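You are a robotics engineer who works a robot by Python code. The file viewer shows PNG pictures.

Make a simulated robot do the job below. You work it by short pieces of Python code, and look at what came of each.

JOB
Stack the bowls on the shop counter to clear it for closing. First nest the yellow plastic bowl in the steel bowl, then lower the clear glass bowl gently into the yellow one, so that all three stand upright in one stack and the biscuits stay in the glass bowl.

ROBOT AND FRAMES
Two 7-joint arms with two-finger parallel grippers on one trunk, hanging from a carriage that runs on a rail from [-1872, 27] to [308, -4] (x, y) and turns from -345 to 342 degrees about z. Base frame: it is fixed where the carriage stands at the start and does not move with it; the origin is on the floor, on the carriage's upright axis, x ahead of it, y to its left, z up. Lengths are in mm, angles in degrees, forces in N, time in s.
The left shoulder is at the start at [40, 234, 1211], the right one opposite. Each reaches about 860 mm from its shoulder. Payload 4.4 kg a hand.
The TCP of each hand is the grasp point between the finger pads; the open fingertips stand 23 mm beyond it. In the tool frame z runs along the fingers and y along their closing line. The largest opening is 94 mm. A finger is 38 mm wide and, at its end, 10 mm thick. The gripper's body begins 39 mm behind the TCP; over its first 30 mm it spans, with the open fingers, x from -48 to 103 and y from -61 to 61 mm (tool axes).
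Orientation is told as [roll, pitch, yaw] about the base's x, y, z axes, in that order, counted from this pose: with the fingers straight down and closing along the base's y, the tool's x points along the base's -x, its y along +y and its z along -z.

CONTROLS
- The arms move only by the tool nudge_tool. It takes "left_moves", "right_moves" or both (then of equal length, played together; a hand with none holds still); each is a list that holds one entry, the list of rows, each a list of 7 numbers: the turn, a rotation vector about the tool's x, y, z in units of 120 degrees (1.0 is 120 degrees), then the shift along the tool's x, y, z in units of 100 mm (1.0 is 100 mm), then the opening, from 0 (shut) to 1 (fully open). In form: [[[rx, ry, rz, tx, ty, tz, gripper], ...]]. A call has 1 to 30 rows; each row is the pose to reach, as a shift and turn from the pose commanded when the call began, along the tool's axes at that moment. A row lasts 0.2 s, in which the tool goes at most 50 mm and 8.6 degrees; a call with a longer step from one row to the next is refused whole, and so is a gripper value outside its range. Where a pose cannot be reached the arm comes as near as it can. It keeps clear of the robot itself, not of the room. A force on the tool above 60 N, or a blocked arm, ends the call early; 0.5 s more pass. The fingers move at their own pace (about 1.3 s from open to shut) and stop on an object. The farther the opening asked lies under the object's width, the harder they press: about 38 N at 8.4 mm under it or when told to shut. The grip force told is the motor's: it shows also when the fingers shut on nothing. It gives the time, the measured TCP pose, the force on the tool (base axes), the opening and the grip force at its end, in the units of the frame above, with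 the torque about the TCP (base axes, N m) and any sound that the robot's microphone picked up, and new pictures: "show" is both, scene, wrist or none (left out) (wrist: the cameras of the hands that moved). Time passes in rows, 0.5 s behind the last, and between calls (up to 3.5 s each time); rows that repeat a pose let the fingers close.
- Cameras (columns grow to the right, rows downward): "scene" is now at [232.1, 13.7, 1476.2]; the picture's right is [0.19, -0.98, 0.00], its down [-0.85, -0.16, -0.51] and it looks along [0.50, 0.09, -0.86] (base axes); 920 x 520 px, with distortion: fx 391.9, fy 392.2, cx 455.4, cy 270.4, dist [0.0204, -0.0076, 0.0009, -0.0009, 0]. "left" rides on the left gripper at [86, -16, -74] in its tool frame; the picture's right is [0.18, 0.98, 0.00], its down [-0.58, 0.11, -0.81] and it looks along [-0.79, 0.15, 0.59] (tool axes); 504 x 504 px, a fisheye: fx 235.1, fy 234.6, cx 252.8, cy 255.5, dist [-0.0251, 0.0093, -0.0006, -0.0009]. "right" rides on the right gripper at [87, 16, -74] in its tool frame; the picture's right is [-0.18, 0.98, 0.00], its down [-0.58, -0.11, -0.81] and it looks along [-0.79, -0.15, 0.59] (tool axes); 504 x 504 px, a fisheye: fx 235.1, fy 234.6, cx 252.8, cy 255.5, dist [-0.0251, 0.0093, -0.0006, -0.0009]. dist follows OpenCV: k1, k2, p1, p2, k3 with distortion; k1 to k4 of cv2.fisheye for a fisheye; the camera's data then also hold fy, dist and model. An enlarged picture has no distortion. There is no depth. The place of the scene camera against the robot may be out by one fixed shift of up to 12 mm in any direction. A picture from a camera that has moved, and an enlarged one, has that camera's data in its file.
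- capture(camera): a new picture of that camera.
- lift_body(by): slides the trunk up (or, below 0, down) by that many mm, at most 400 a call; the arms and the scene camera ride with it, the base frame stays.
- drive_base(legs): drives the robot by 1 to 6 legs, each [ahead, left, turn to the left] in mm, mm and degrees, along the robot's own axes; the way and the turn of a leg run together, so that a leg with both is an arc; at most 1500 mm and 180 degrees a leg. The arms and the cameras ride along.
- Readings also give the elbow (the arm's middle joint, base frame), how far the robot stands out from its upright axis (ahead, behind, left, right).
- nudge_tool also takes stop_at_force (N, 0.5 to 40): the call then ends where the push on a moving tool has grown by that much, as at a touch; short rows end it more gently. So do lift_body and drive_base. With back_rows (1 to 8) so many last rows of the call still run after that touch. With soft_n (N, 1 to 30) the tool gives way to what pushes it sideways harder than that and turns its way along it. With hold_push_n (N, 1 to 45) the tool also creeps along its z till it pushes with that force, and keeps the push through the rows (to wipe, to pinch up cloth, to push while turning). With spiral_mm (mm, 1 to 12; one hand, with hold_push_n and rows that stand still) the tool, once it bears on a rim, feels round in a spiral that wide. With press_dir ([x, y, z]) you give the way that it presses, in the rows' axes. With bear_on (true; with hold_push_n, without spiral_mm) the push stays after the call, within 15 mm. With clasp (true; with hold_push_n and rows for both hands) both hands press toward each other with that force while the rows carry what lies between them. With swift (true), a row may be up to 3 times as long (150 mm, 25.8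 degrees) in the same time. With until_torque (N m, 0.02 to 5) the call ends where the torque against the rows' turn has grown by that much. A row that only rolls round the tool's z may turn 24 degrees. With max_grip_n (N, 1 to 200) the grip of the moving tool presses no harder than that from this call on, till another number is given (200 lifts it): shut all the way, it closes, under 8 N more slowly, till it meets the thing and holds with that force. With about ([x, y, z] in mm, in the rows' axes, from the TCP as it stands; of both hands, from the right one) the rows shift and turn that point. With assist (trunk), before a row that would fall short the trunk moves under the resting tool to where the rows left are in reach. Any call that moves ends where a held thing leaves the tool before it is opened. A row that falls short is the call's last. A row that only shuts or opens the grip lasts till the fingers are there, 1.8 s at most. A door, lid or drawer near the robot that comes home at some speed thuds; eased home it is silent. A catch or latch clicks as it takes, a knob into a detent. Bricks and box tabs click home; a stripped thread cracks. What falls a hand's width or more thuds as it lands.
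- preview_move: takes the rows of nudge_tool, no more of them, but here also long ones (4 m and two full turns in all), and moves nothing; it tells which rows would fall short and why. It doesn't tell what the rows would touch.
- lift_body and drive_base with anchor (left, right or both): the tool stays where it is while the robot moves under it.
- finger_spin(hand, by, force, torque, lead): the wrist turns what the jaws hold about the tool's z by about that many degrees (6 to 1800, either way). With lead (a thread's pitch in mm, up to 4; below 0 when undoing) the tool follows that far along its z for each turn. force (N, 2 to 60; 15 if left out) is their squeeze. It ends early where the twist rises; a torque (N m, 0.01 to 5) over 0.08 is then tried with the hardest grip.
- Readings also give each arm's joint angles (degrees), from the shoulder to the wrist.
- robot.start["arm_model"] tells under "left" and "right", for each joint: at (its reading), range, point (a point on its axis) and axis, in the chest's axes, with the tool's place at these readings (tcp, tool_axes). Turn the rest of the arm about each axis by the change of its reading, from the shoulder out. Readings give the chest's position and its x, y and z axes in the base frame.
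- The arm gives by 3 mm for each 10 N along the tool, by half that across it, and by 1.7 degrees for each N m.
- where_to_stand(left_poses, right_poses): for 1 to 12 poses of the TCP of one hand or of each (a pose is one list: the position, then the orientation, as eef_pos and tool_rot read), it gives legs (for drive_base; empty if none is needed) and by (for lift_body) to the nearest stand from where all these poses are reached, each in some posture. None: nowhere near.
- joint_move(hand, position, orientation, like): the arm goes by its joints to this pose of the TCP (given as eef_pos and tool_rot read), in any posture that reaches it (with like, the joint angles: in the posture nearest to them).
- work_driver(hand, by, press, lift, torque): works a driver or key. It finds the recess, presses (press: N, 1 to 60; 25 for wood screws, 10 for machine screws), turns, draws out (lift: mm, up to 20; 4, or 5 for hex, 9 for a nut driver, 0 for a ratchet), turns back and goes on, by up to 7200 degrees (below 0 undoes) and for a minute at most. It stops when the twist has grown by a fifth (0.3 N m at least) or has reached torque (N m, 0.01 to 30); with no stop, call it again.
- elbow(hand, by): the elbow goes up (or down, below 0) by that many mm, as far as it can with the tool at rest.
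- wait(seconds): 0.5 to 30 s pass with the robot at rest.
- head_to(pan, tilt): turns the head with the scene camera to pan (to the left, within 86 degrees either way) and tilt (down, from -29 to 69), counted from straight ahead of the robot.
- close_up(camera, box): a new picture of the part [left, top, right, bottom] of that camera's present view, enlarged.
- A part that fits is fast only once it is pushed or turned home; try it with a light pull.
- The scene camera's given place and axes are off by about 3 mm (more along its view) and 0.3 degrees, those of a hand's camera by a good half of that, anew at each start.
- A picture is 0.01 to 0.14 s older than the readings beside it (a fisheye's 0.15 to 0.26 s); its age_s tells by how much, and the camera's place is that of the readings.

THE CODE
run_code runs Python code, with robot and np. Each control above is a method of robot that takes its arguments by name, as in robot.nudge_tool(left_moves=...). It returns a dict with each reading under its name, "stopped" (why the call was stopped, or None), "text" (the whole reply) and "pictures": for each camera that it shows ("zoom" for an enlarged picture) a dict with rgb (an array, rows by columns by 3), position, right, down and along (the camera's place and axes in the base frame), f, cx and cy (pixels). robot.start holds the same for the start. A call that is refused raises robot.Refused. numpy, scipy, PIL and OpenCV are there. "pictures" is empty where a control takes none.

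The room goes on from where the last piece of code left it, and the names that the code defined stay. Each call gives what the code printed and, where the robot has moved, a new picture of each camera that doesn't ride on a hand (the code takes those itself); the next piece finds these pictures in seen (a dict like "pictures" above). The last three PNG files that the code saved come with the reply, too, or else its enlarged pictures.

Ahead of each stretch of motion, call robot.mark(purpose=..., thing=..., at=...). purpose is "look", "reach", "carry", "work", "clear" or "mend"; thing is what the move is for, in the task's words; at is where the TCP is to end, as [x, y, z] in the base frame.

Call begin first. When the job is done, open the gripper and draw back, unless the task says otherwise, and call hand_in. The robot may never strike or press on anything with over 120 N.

Request:
begin()

```text
The code runs in /workdir/runs/start0.
time_s: 0.0
left_eef_pos: [469.9, 150.4, 1127.4]
left_tool_rot: [0.0, 0.1, -0.1]
left_ft_force: [0.6, 0.0, -0.1]
left_moment: [0.02, 0.01, 0.03]
left_grip_width: 94.2
left_grasp_force: 0.0
left_joint angles: [76.6, 34.9, -59.4, 112.4, 88.0, -115.2, 74.1]
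left_elbow: [358.0, 426.4, 1149.7]
right_eef_pos: [510.7, -208.1, 1125.1]
right_tool_rot: [0.0, -0.1, 0.1]
right_ft_force: [-0.3, 0.0, 0.0]
right_moment: [-0.02, 0.0, -0.02]
right_grip_width: 94.1
right_grasp_force: 0.0
right_joint angles: [75.4, 39.3, -57.3, 104.8, 84.3, -115.2, 61.0]
right_elbow: [339.7, -450.9, 1149.4]
trunk travel left (down, up): [-348.0, 422.0]
robot x, y, heading: [-0.7, -2.3, -0.2]
stands out: [564.0, 94.0, 505.0, 533.0]
chest position: [0.4, -0.0, 1210.5]
chest axes: [[1.0, 0.0, 0.0], [0.0, 1.0, 0.0], [0.0, 0.0, 1.0]]
head pan, tilt: [10.7, 59.4]
at 0 s; pictures: scene
```

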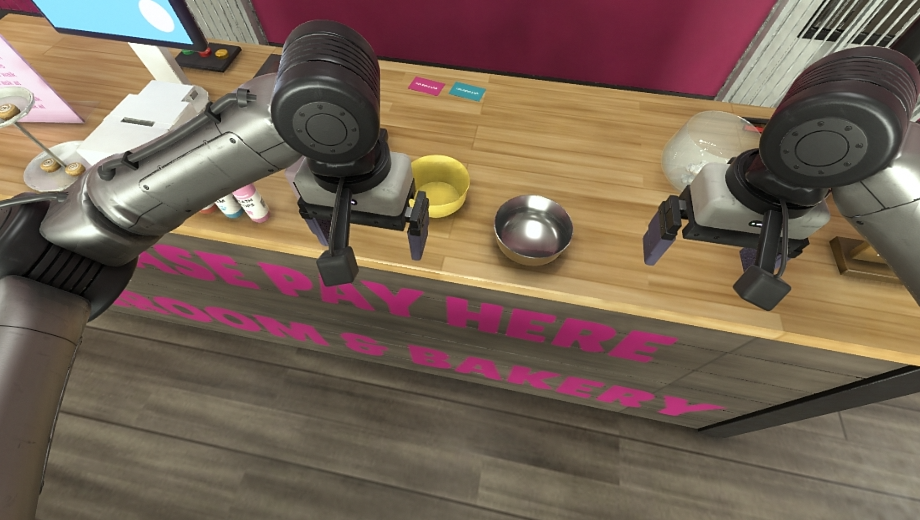

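```python
from PIL import Image
import cv2, json
print(robot.start.keys())
print(robot.start['arm_model'])
P={}
for c in ['scene','left','right']:
    r=robot.capture(camera=c)
    p=r['pictures'][c]; P[c]=p
    print(c,{k:v for k,v in p.items() if k!='rgb'})
    im=Image.fromarray(p['rgb']); im=im.resize((im.width*2,im.height*2),Image.LANCZOS); im.save(c+'0.png')
```

```text
dict_keys(['stopped', 'text', 'time_s', 'left_eef_pos', 'left_tool_rot', 'left_ft_force', 'left_moment', 'left_grip_width', 'left_grasp_force', 'left_joint angles', 'left_elbow', 'right_eef_pos', 'right_tool_rot', 'right_ft_force', 'right_moment', 'right_grip_width', 'right_grasp_force', 'right_joint angles', 'right_elbow', 'trunk travel left (down, up)', 'robot x, y, heading', 'stands out', 'chest position', 'chest axes', 'head pan, tilt', 'pictures', 'arm_model'])
{'left': {'at': [76.55, 34.87, -59.37, 112.39, 88.05, -115.17, 74.12], 'range': [[-66.0, 170.0], [-23.0, 147.0], [-147.0, 147.0], [2.0, 144.0], [-164.0, 164.0], [-115.0, 115.0], [-172.0, 172.0]], 'point': [[40.0, 161.4, 0.0], [40.0, 234.3, 0.0], [129.6, 298.6, -21.4], [357.5, 426.4, -59.5], [413.5, 343.8, -16.2], [468.4, 151.2, 77.9], [468.4, 151.2, 22.9]], 'axis': [[0.0, -1.0, 0.0], [0.2325, 0.0, 0.9726], [-0.7979, -0.5718, 0.1908], [0.0832, -0.418, -0.9046], [-0.248, 0.8705, -0.4251], [-0.9618, -0.2738, 0.0004], [0.0004, -0.0001, 1.0]], 'slides': [False, False, False, False, False, False, False], 'tcp': [468.3, 151.2, -84.1], 'tool_axes': [[-1.0, -0.0003, 0.0004], [-0.0003, 1.0, 0.0001], [-0.0004, 0.0001, -1.0]]}, 'right': {'at': [75.44, 39.33, -57.34, 104.82, 84.33, -115.16, 60.96], 'range': [[-66.0, 170.0], [-23.0, 147.0], [-147.0, 147.0], [2.0, 144.0], [-164.0, 164.0], [-115.0, 115.0], [-172.0, 172.0]], 'point': [[40.0, -161.4, 0.0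], [40.0, -234.4, 0.0], [124.1, -305.6, -21.8], [340.8, -451.4, -60.7], [414.3, -382.9, -19.2], [511.5, -207.6, 74.9], [511.5, -207.7, 19.9]], 'axis': [[0.0, -1.0, 0.0], [-0.2514, 0.0, -0.9679], [0.7486, -0.6338, -0.1944], [-0.1194, -0.4174, 0.9009], [0.439, 0.7916, 0.425], [0.8744, -0.4852, 0.0007], [0.0005, -0.0006, -1.0]], 'slides': [False, False, False, False, False, False, False], 'tcp': [511.6, -207.7, -87.1], 'tool_axes': [[-1.0, -0.0002, -0.0005], [-0.0002, 1.0, -0.0006], [0.0005, -0.0006, -1.0]]}}
scene {'position': array([ 232.1,   13.7, 1476.2]), 'right': array([ 0.1858, -0.9826,  0.    ]), 'down': array([-0.8461, -0.16  , -0.5084]), 'along': array([ 0.4996,  0.0945, -0.8611]), 'f': 391.9, 'cx': 455.4, 'cy': 270.4, 'fy': 392.2, 'dist': array([ 0.0204, -0.0076,  0.0009, -0.0009,  0.    ]), 'model': 'radial', 'age_s': 0.077}
left {'position': array([ 381.4,  134.6, 1201. ]), 'right': array([-0.1842,  0.9829,  0.0018]), 'down': array([0.582 , 0.1076, 0.8061]), 'along': array([ 0.792 ,  0.1494, -0.5918]), 'f': 235.1, 'cx': 252.8, 'cy': 255.5, 'fy': 234.6, 'dist': array([-0.0251,  0.0093, -0.0006, -0.0009]), 'model': 'fisheye', 'age_s': 0.229}
right {'position': array([ 427.6, -192.2, 1198.4]), 'right': array([1.848e-01, 9.827e-01, 1.000e-04]), 'down': array([ 0.581 , -0.1094,  0.8065]), 'along': array([ 0.7926, -0.149 , -0.5912]), 'f': 235.1, 'cx': 252.8, 'cy': 255.5, 'fy': 234.6, 'dist': array([-0.0251,  0.0093, -0.0006, -0.0009]), 'model': 'fisheye', 'age_s': 0.238}
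at 0 s; pictures: scene0.png, left0.png, right0.png
```

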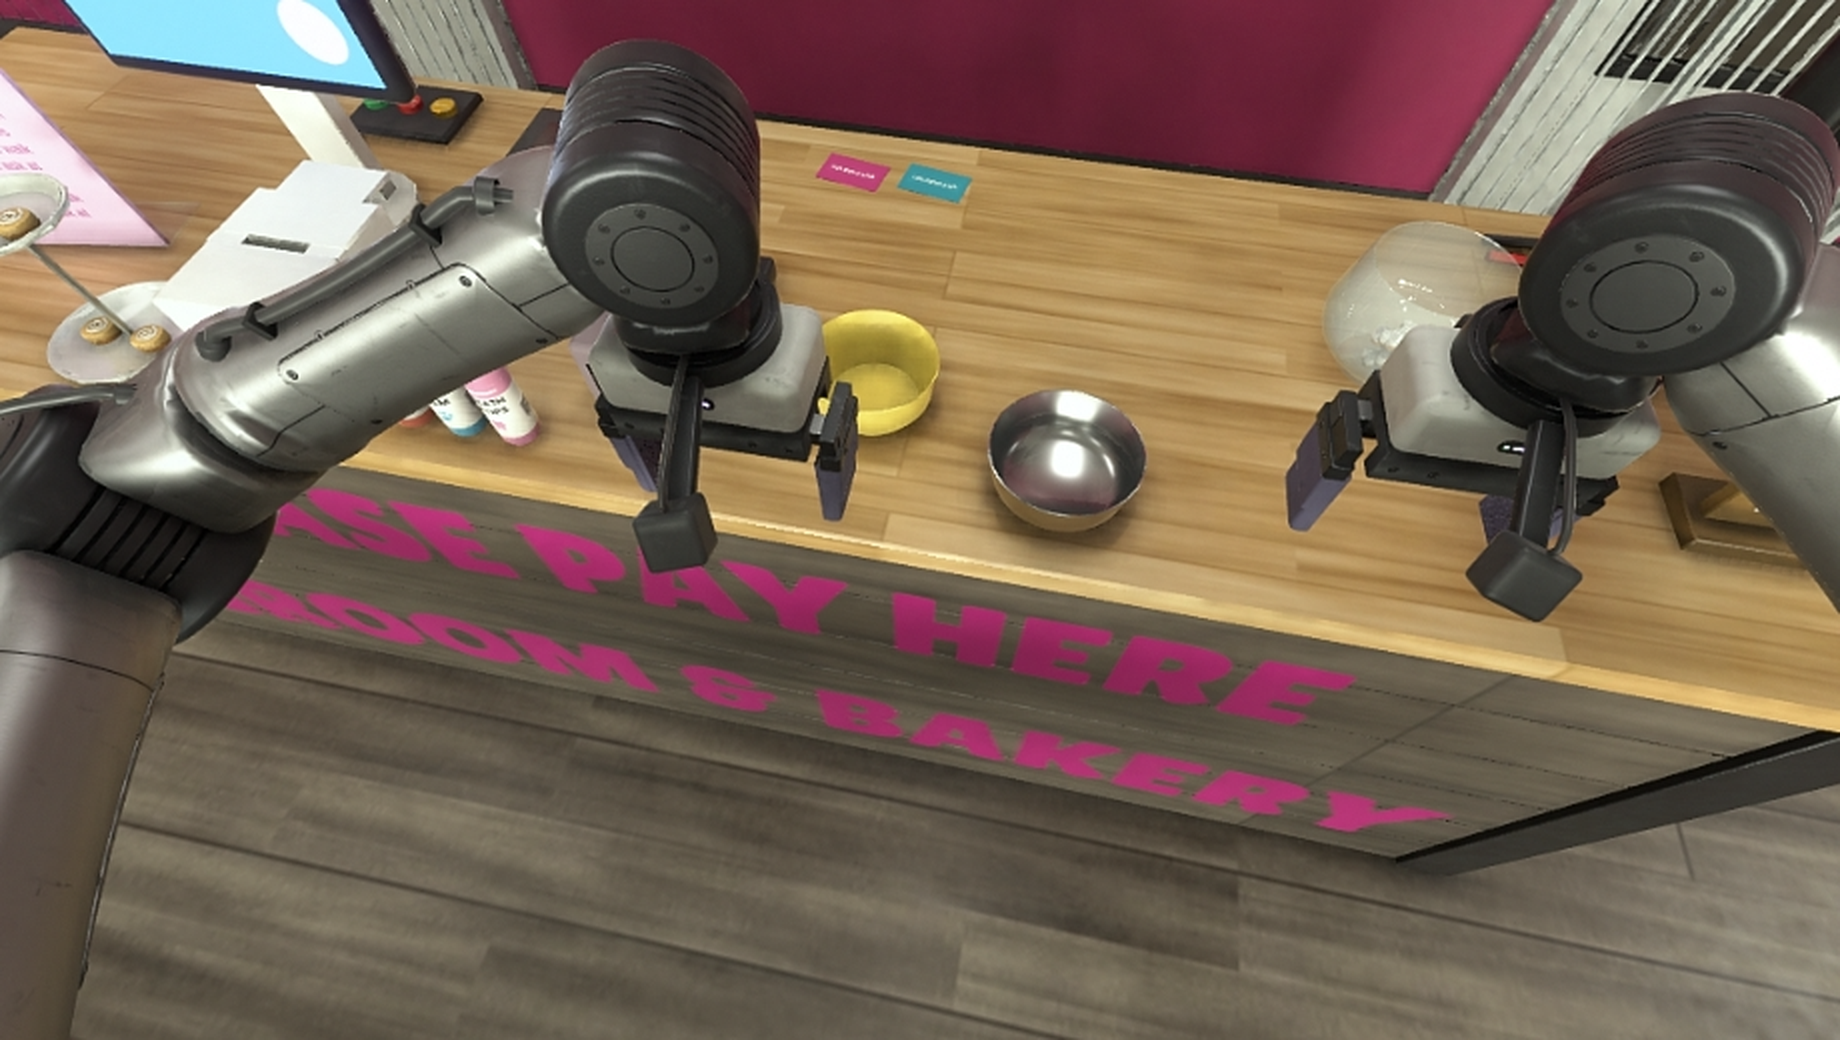

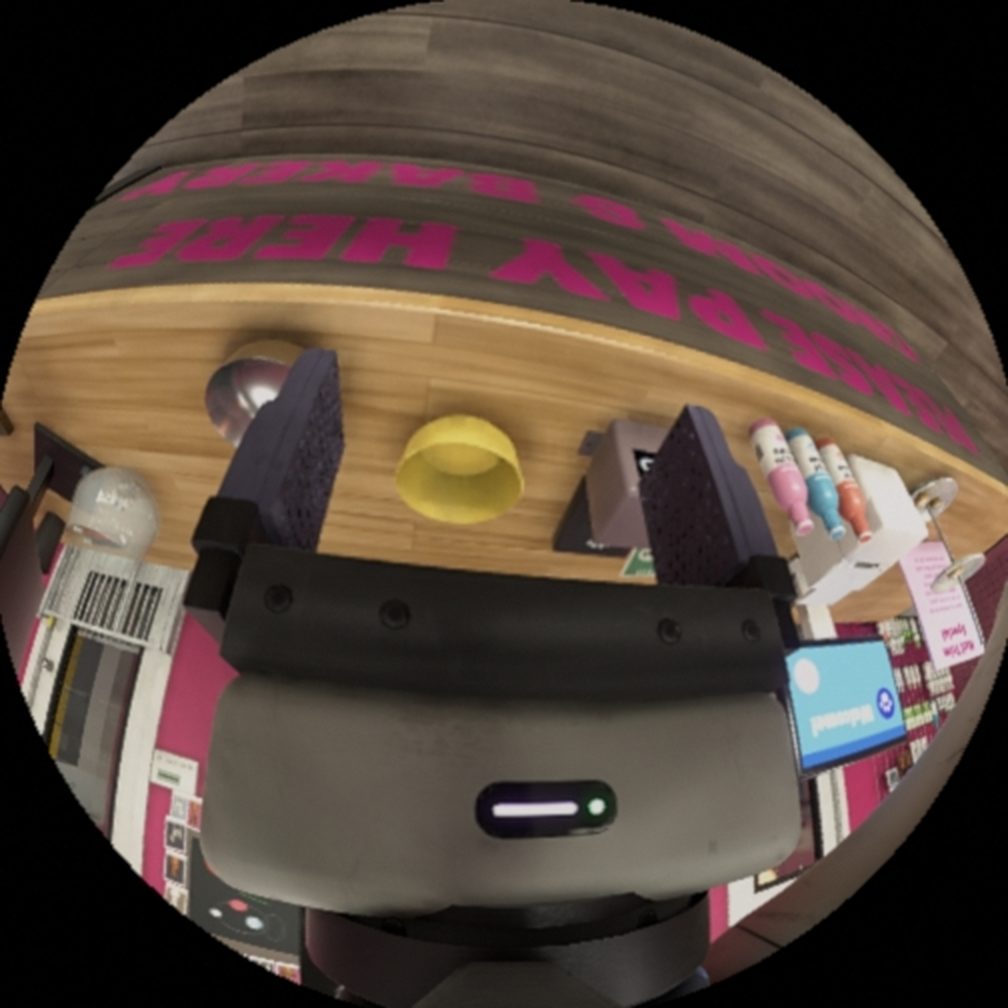

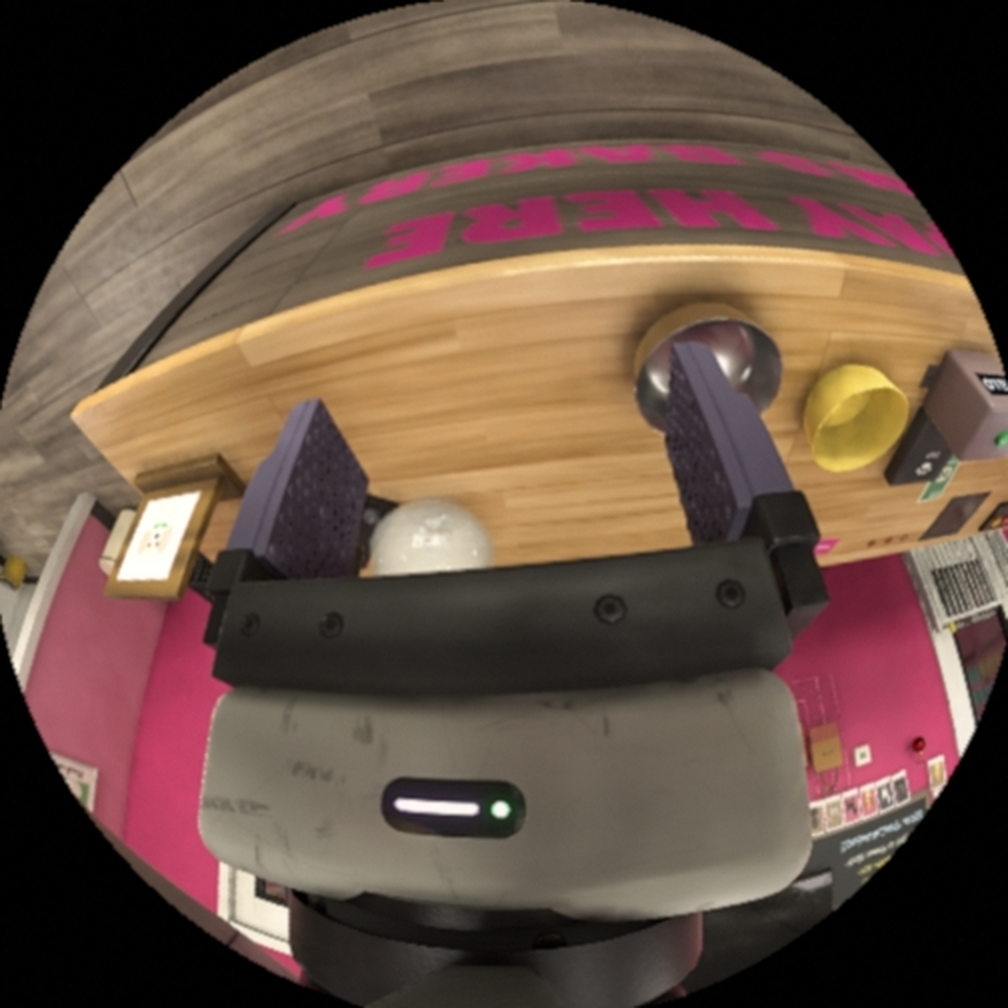

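```python
r=robot.close_up(camera='scene',box=[640,90,800,220]); Z1=r['pictures']['zoom']; Image.fromarray(Z1['rgb']).save('z1.png')
r=robot.close_up(camera='left',box=[10,200,110,300]); Z2=r['pictures']['zoom']; Image.fromarray(Z2['rgb']).save('z2.png')
r=robot.close_up(camera='right',box=[160,210,280,310]); Z3=r['pictures']['zoom']; Image.fromarray(Z3['rgb']).save('z3.png')
print({k:v for k,v in Z1.items() if k!='rgb'},Z1['rgb'].shape)
```

```text
{'position': array([ 232.1,   13.7, 1476.2]), 'right': array([ 0.1858, -0.9826,  0.    ]), 'down': array([-0.8461, -0.16  , -0.5084]), 'along': array([ 0.4996,  0.0945, -0.8611]), 'f': 1570.0, 'cx': -592.3, 'cy': 718.5, 'age_s': 0.077} (518, 920, 3)
at 0 s; pictures: z1.png, z2.png, z3.png
```

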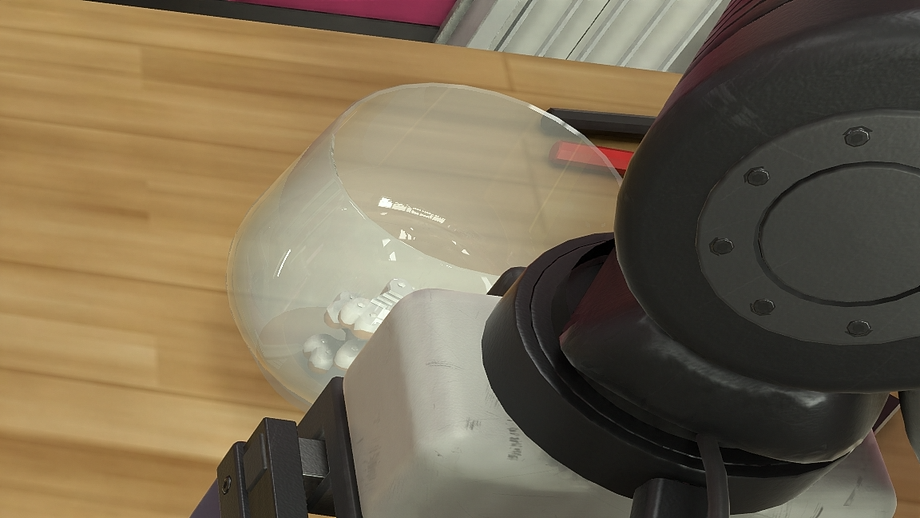

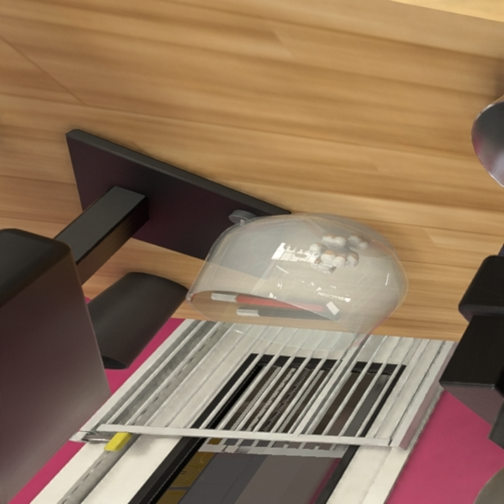

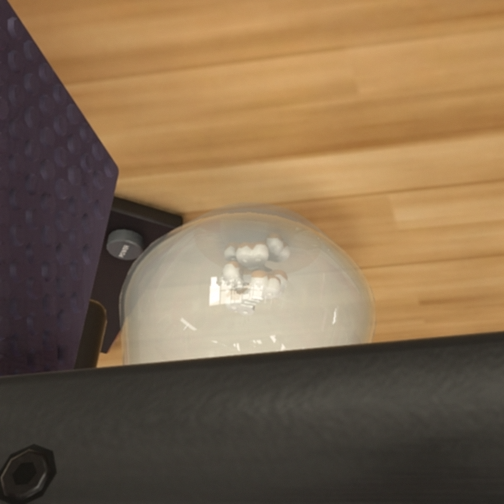

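```python
def camR(p): return np.array([p['right'],p['down'],p['along']],float)
def K(p): return np.array([[p['f'],0,p['cx']],[0,p.get('fy',p['f']),p['cy']],[0,0,1.]])
def proj(p,X):
    X=np.atleast_2d(np.array(X,float)); c=(X-p['position'])@camR(p).T
    m=p.get('model'); fx=p['f']; fy=p.get('fy',fx)
    if m=='fisheye':
        r=np.hypot(c[:,0],c[:,1])+1e-9; th=np.arctan2(r,c[:,2]); k=p['dist']
        td=th*(1+k[0]*th**2+k[1]*th**4+k[2]*th**6+k[3]*th**8)
        return np.c_[fx*td*c[:,0]/r+p['cx'],fy*td*c[:,1]/r+p['cy']]
    x=c[:,0]/c[:,2]; y=c[:,1]/c[:,2]
    if m=='radial':
        k1,k2,p1,p2,k3=p['dist']; r2=x*x+y*y; s=1+k1*r2+k2*r2**2+k3*r2**3
        x,y=x*s+2*p1*x*y+p2*(r2+2*x*x),y*s+p1*(r2+2*y*y)+2*p2*x*y
    return np.c_[fx*x+p['cx'],fy*y+p['cy']]
def ray(p,uv):
    uv=np.array(uv,float).reshape(-1,1,2); m=p.get('model')
    if m=='fisheye': n=cv2.fisheye.undistortPoints(uv,K(p),np.array(p['dist'],float)).reshape(-1,2)
    elif m=='radial': n=cv2.undistortPoints(uv,K(p),np.array(p['dist'],float)).reshape(-1,2)
    else: n=(uv.reshape(-1,2)-[p['cx'],p['cy']])/p['f']
    d=np.c_[n,np.ones(len(n))]@camR(p)
    return d/np.linalg.norm(d,axis=1)[:,None]
def onz(p,uv,z):
    d=ray(p,uv); t=(z-p['position'][2])/d[:,2]; return p['position']+d*t[:,None]
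def tri(obs):
    A=np.zeros((3,3));b=np.zeros(3)
    for p,uv in obs:
        d=ray(p,uv)[0]; M=np.eye(3)-np.outer(d,d); A+=M; b+=M@p['position']
    X=np.linalg.solve(A,b)
    return X,[np.round(proj(p,X)[0]-uv,1) for p,uv in obs]
np.set_printoptions(precision=2,suppress=True)
print(tri([(P['scene'],(437,192)),(P['left'],(232,227)),(P['right'],(419,202))]))
def topview(p,z,xr=(400,1200),yr=(-900,1100),s=0.9):
    xs=np.arange(xr[1],xr[0],-1/s); ys=np.arange(yr[1],yr[0],-1/s)
    Y,X=np.meshgrid(ys,xs); uv=proj(p,np.c_[X.ravel(),Y.ravel(),np.full(X.size,z)]).astype(np.float32)
    return cv2.remap(p['rgb'],uv[:,0].reshape(X.shape),uv[:,1].reshape(X.shape),cv2.INTER_CUBIC)
zc=tri([(P['scene'],(437,192)),(P['left'],(232,227)),(P['right'],(419,202))])[0][2]
for c in P: Image.fromarray(topview(P[c],zc)).save('top_'+c+'.png')
```

```text
(array([801.64, 163.25, 812.14]), [array([-0.1,  2.6]), array([0.3, 1.5]), array([-0.2,  0.8])])
at 0 s; pictures: top_scene.png, top_left.png, top_right.png
```

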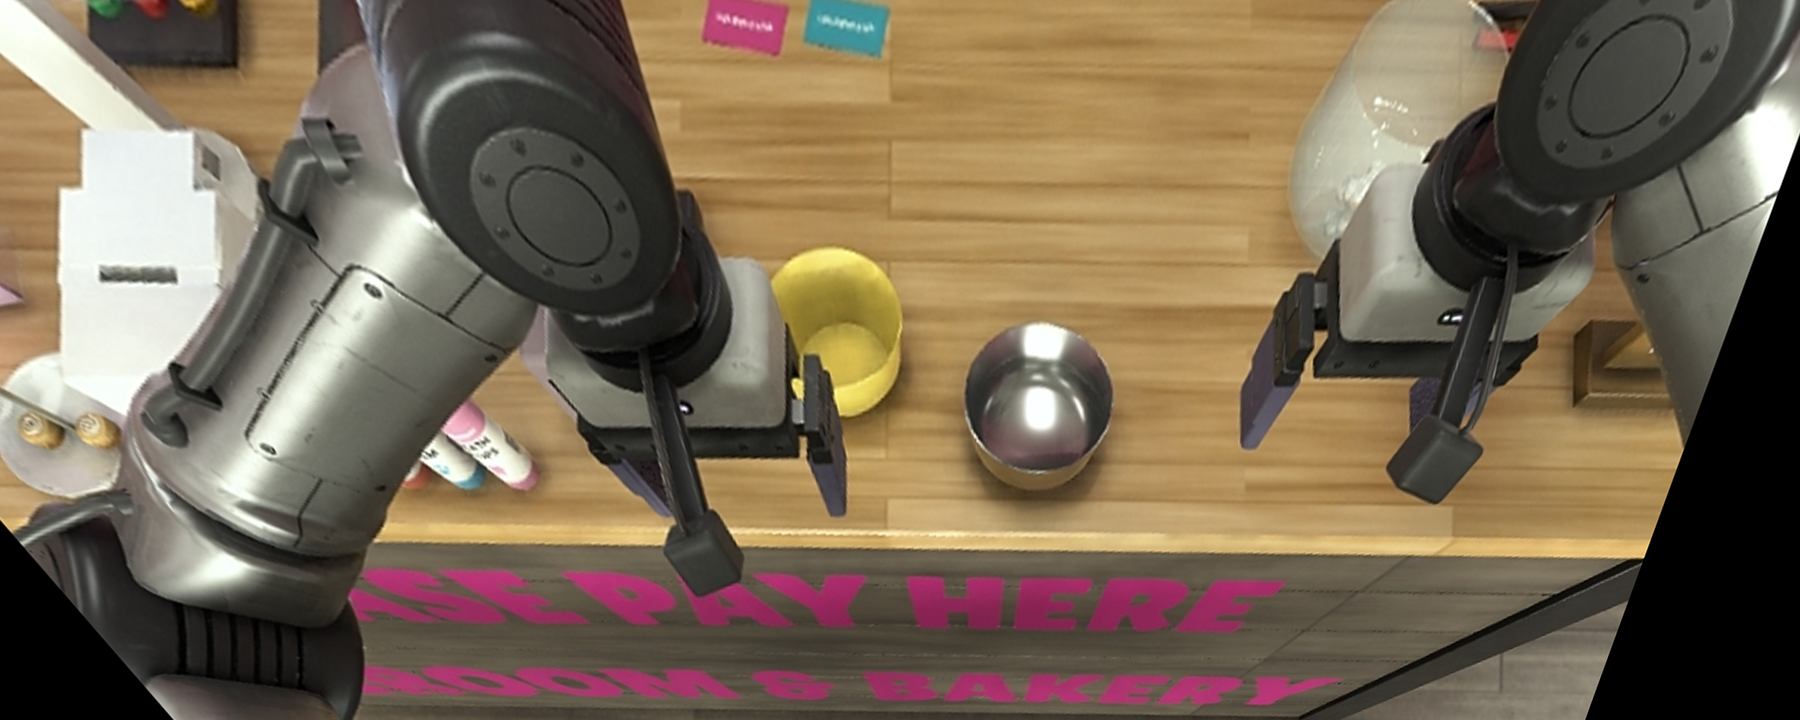

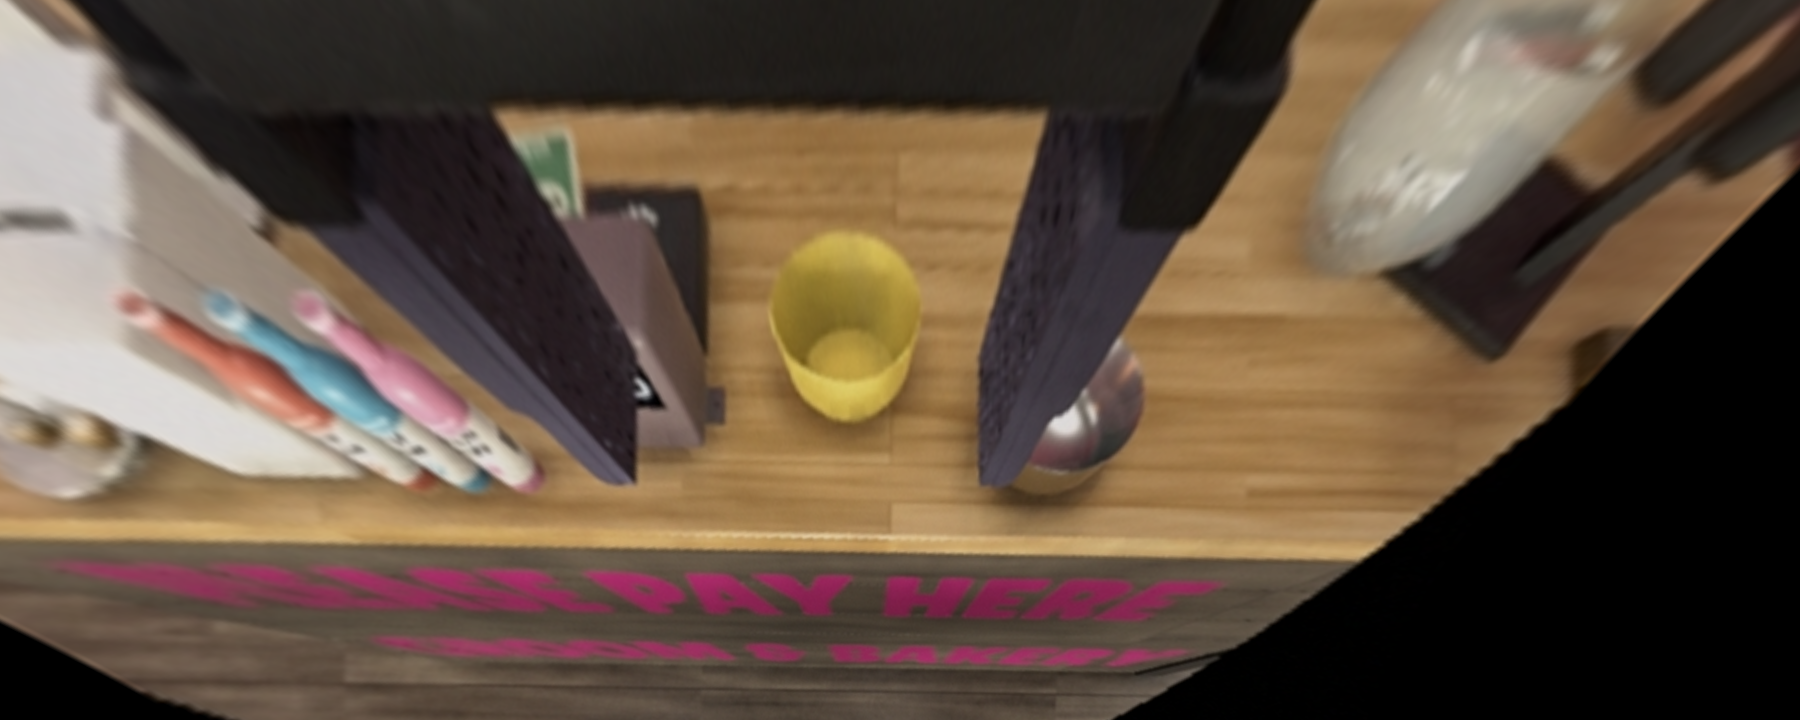

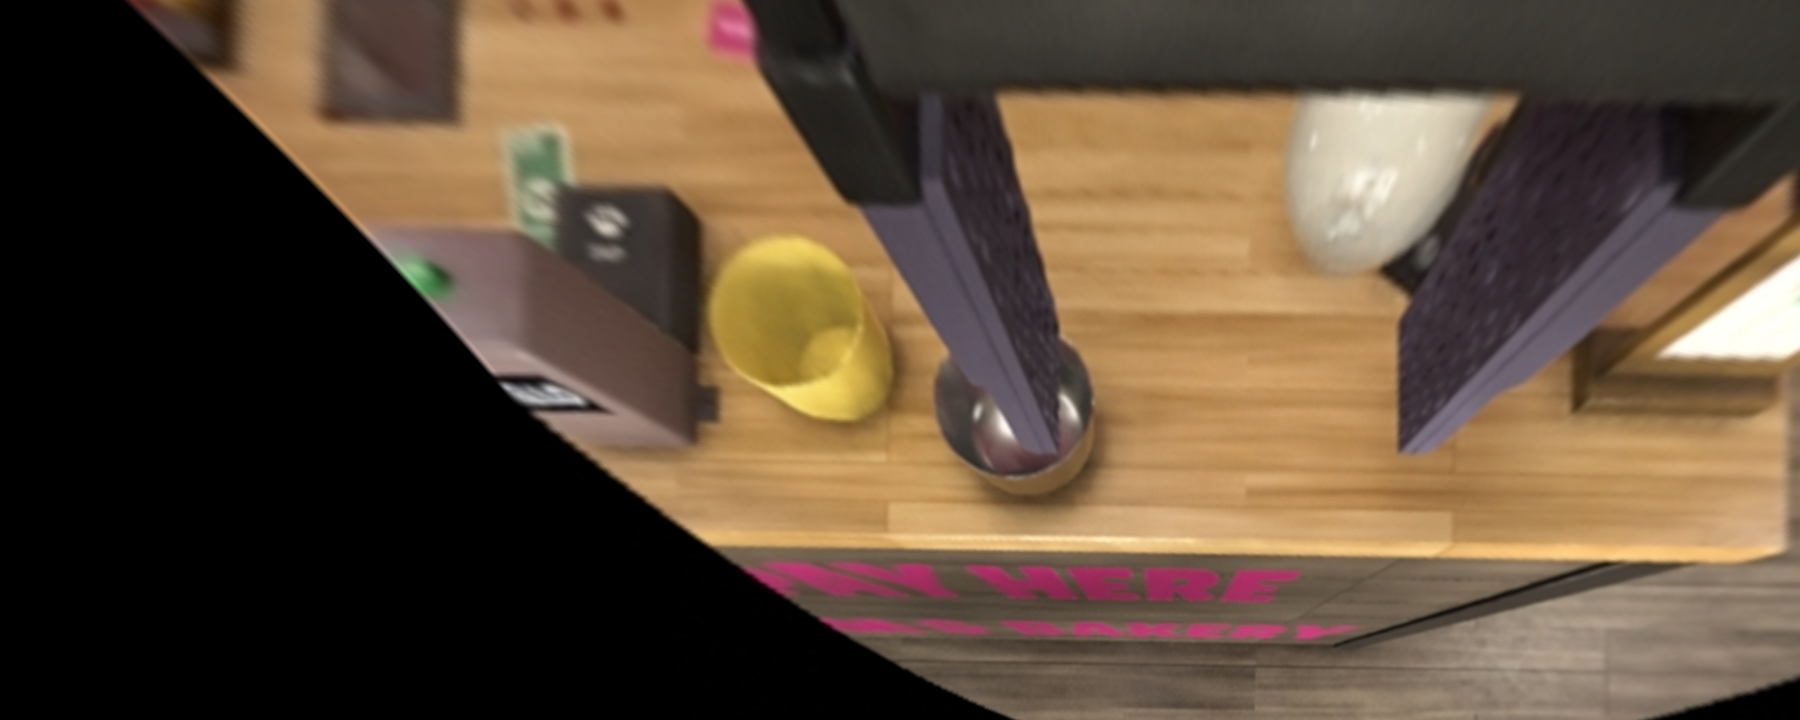

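```python
def zoom(c,box,name=None,rot=False):
    r=robot.close_up(camera=c,box=list(box)); z=r['pictures']['zoom']
    if name:
        im=Image.fromarray(z['rgb'])
        if im.width<600: im=im.resize((im.width*2,im.height*2),Image.LANCZOS)
        if rot: im=im.rotate(180)
        im.save(name+'.png')
    return z
a=zoom('scene',[0,20,320,260],'z1')
b=zoom('left',[350,180,504,334],'z2',True)
c=zoom('scene',[380,130,620,280],'z3')
```

```text
at 0 s; pictures: z1.png, z2.png, z3.png
```

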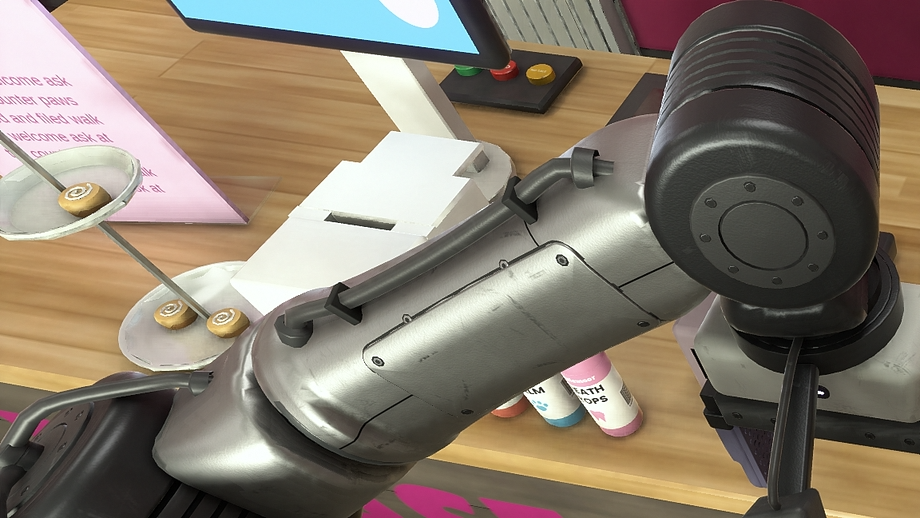

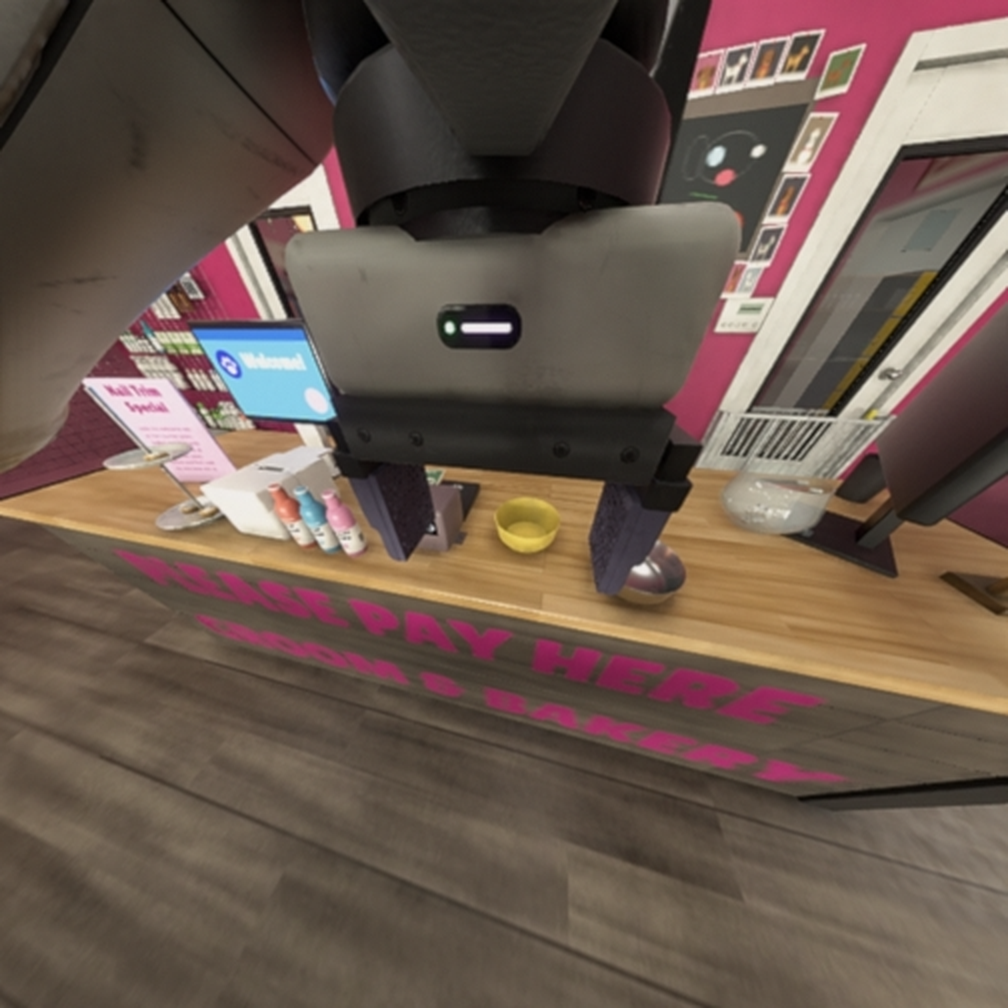

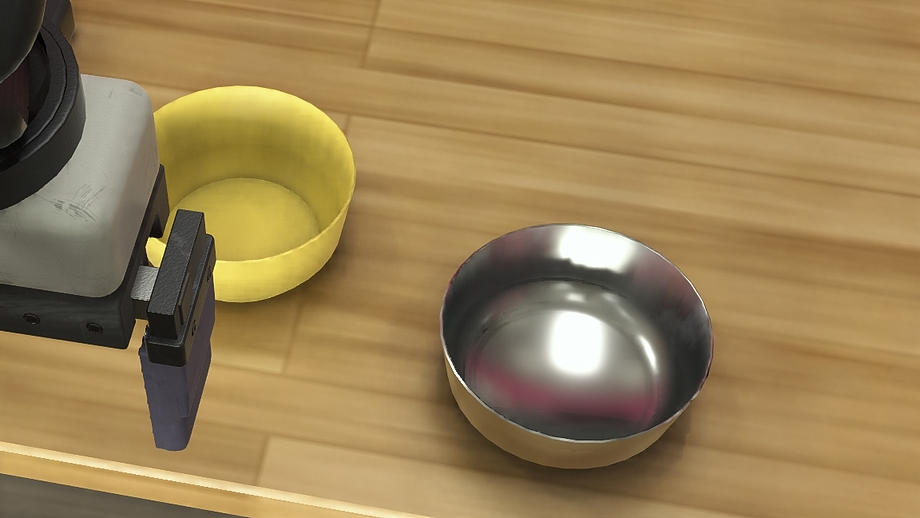

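```python
Zg=zoom('scene',[670,135,720,180],'z1')
Zgr=zoom('right',[185,240,250,290],'z2',True)
Zgl=zoom('left',[28,228,85,285],'z3',True)
for z in (Zg,Zgr,Zgl): print({k:v for k,v in z.items() if k!='rgb'})
```

```text
{'position': array([ 232.1,   13.7, 1476.2]), 'right': array([ 0.19, -0.98,  0.  ]), 'down': array([-0.85, -0.16, -0.51]), 'along': array([ 0.5 ,  0.09, -0.86]), 'f': 4529.0, 'cx': -2294.0, 'cy': 1556.2, 'age_s': 0.077}
{'position': array([ 427.6, -192.2, 1198.4]), 'right': array([0.18, 0.98, 0.  ]), 'down': array([ 0.58, -0.11,  0.81]), 'along': array([ 0.79, -0.15, -0.59]), 'f': 1751.1, 'cx': 524.6, 'cy': 177.7, 'age_s': 0.238}
{'position': array([ 381.4,  134.6, 1201. ]), 'right': array([-0.18,  0.98,  0.  ]), 'down': array([0.58, 0.11, 0.81]), 'along': array([ 0.79,  0.15, -0.59]), 'f': 837.8, 'cx': 1240.9, 'cy': 246.1, 'age_s': 0.229}
at 0 s; pictures: z1.png, z2.png, z3.png
```

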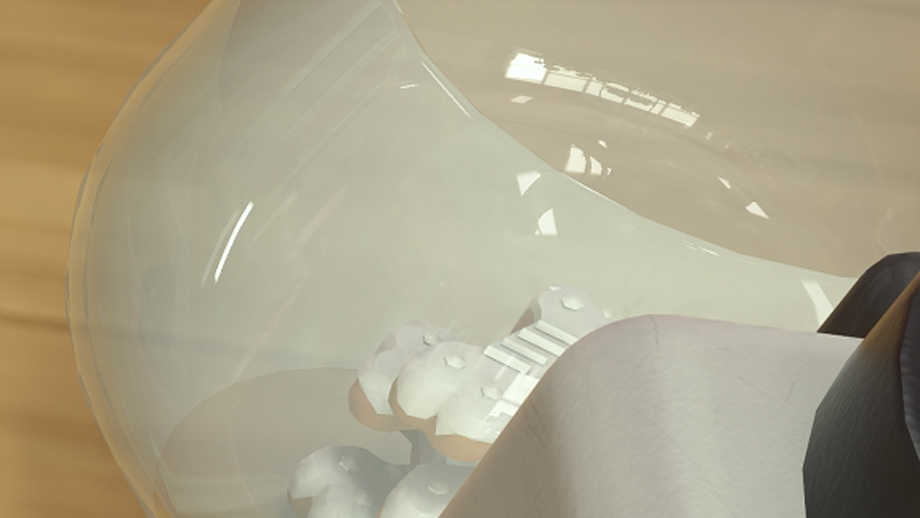

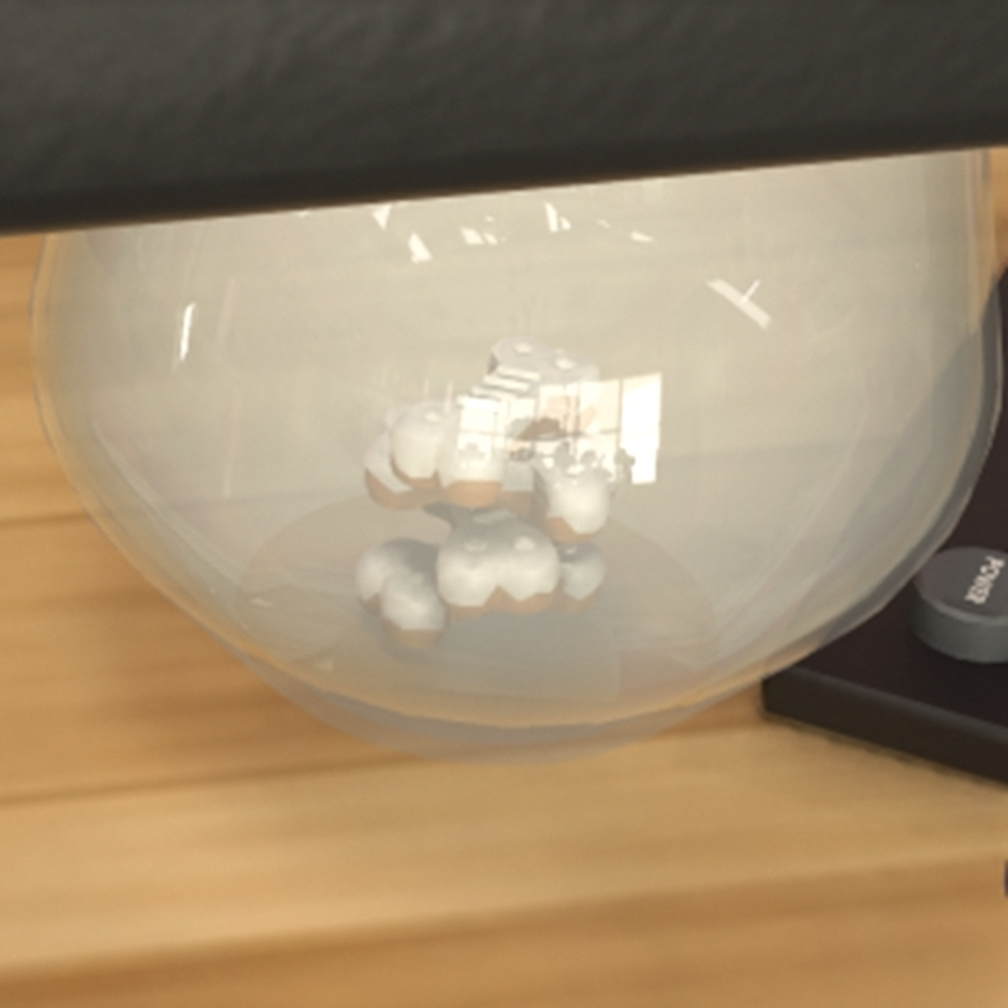

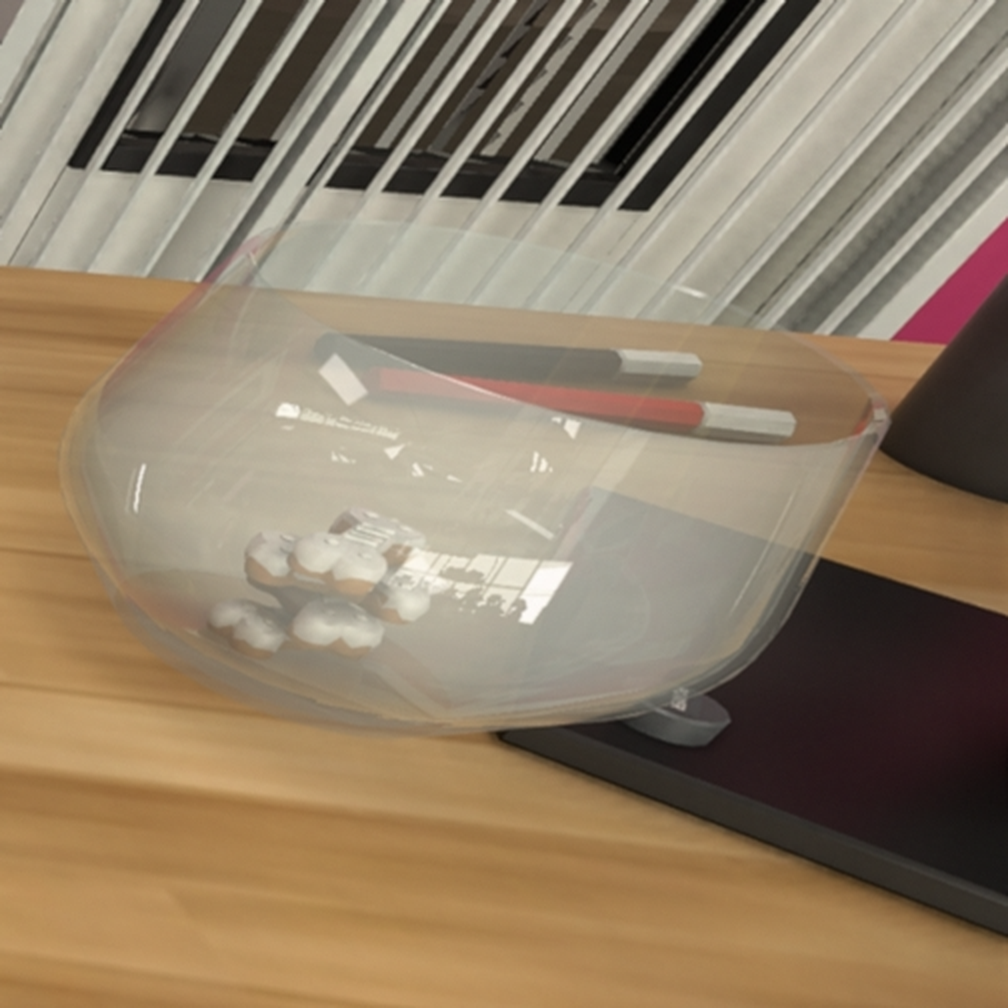

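```python
from scipy.optimize import least_squares
def unrot(pts,W=1008,s=2): 
    pts=np.array(pts,float); return (W-1-pts+0.5)/s-0.5
def fitcircle(obs,x0):
    def res(q):
        out=[]
        for p,uv in obs:
            X=onz(p,uv,q[2]); out+=list(np.hypot(X[:,0]-q[0],X[:,1]-q[1])-q[3])
        return out
    s=least_squares(res,x0,loss='soft_l1'); return s.x,np.round(s.fun,1)
g1=[(330,147),(335,120),(390,87),(440,84),(500,94),(550,116),(590,145),(620,180),(335,172),(350,198),(380,226),(420,250),(470,268),(500,273)]
g2=unrot([(250,255),(290,225),(370,220),(500,232),(650,268),(800,335),(870,390),(888,420),(850,437),(740,446),(600,425),(450,378),(330,328),(270,285)])
print(fitcircle([(Z1,g1),(Zgl,g2)],[950,-390,930,75]))
Zs=c
Zyl=zoom('left',[190,195,272,277],'z1',True)
Zyr=zoom('right',[392,175,462,245],'z2',True)
Zsr=zoom('right',[310,140,400,230],'z3',True)
```

```text
(array([ 944.62, -393.56,  942.06,   70.59]), array([ 2.2,  4.4,  4.2,  2.8,  2. , -0.3, -2.3, -2.6,  1.1,  0.1, -1.7,
       -3.3, -4.5, -5.5, -3.2, -5.3, -5.4, -0.2,  3.1, -0.4,  0. ,  3. ,
        1.7,  4. ,  4.5,  0.3, -0.2, -2.6]))
at 0 s; pictures: z1.png, z2.png, z3.png
```

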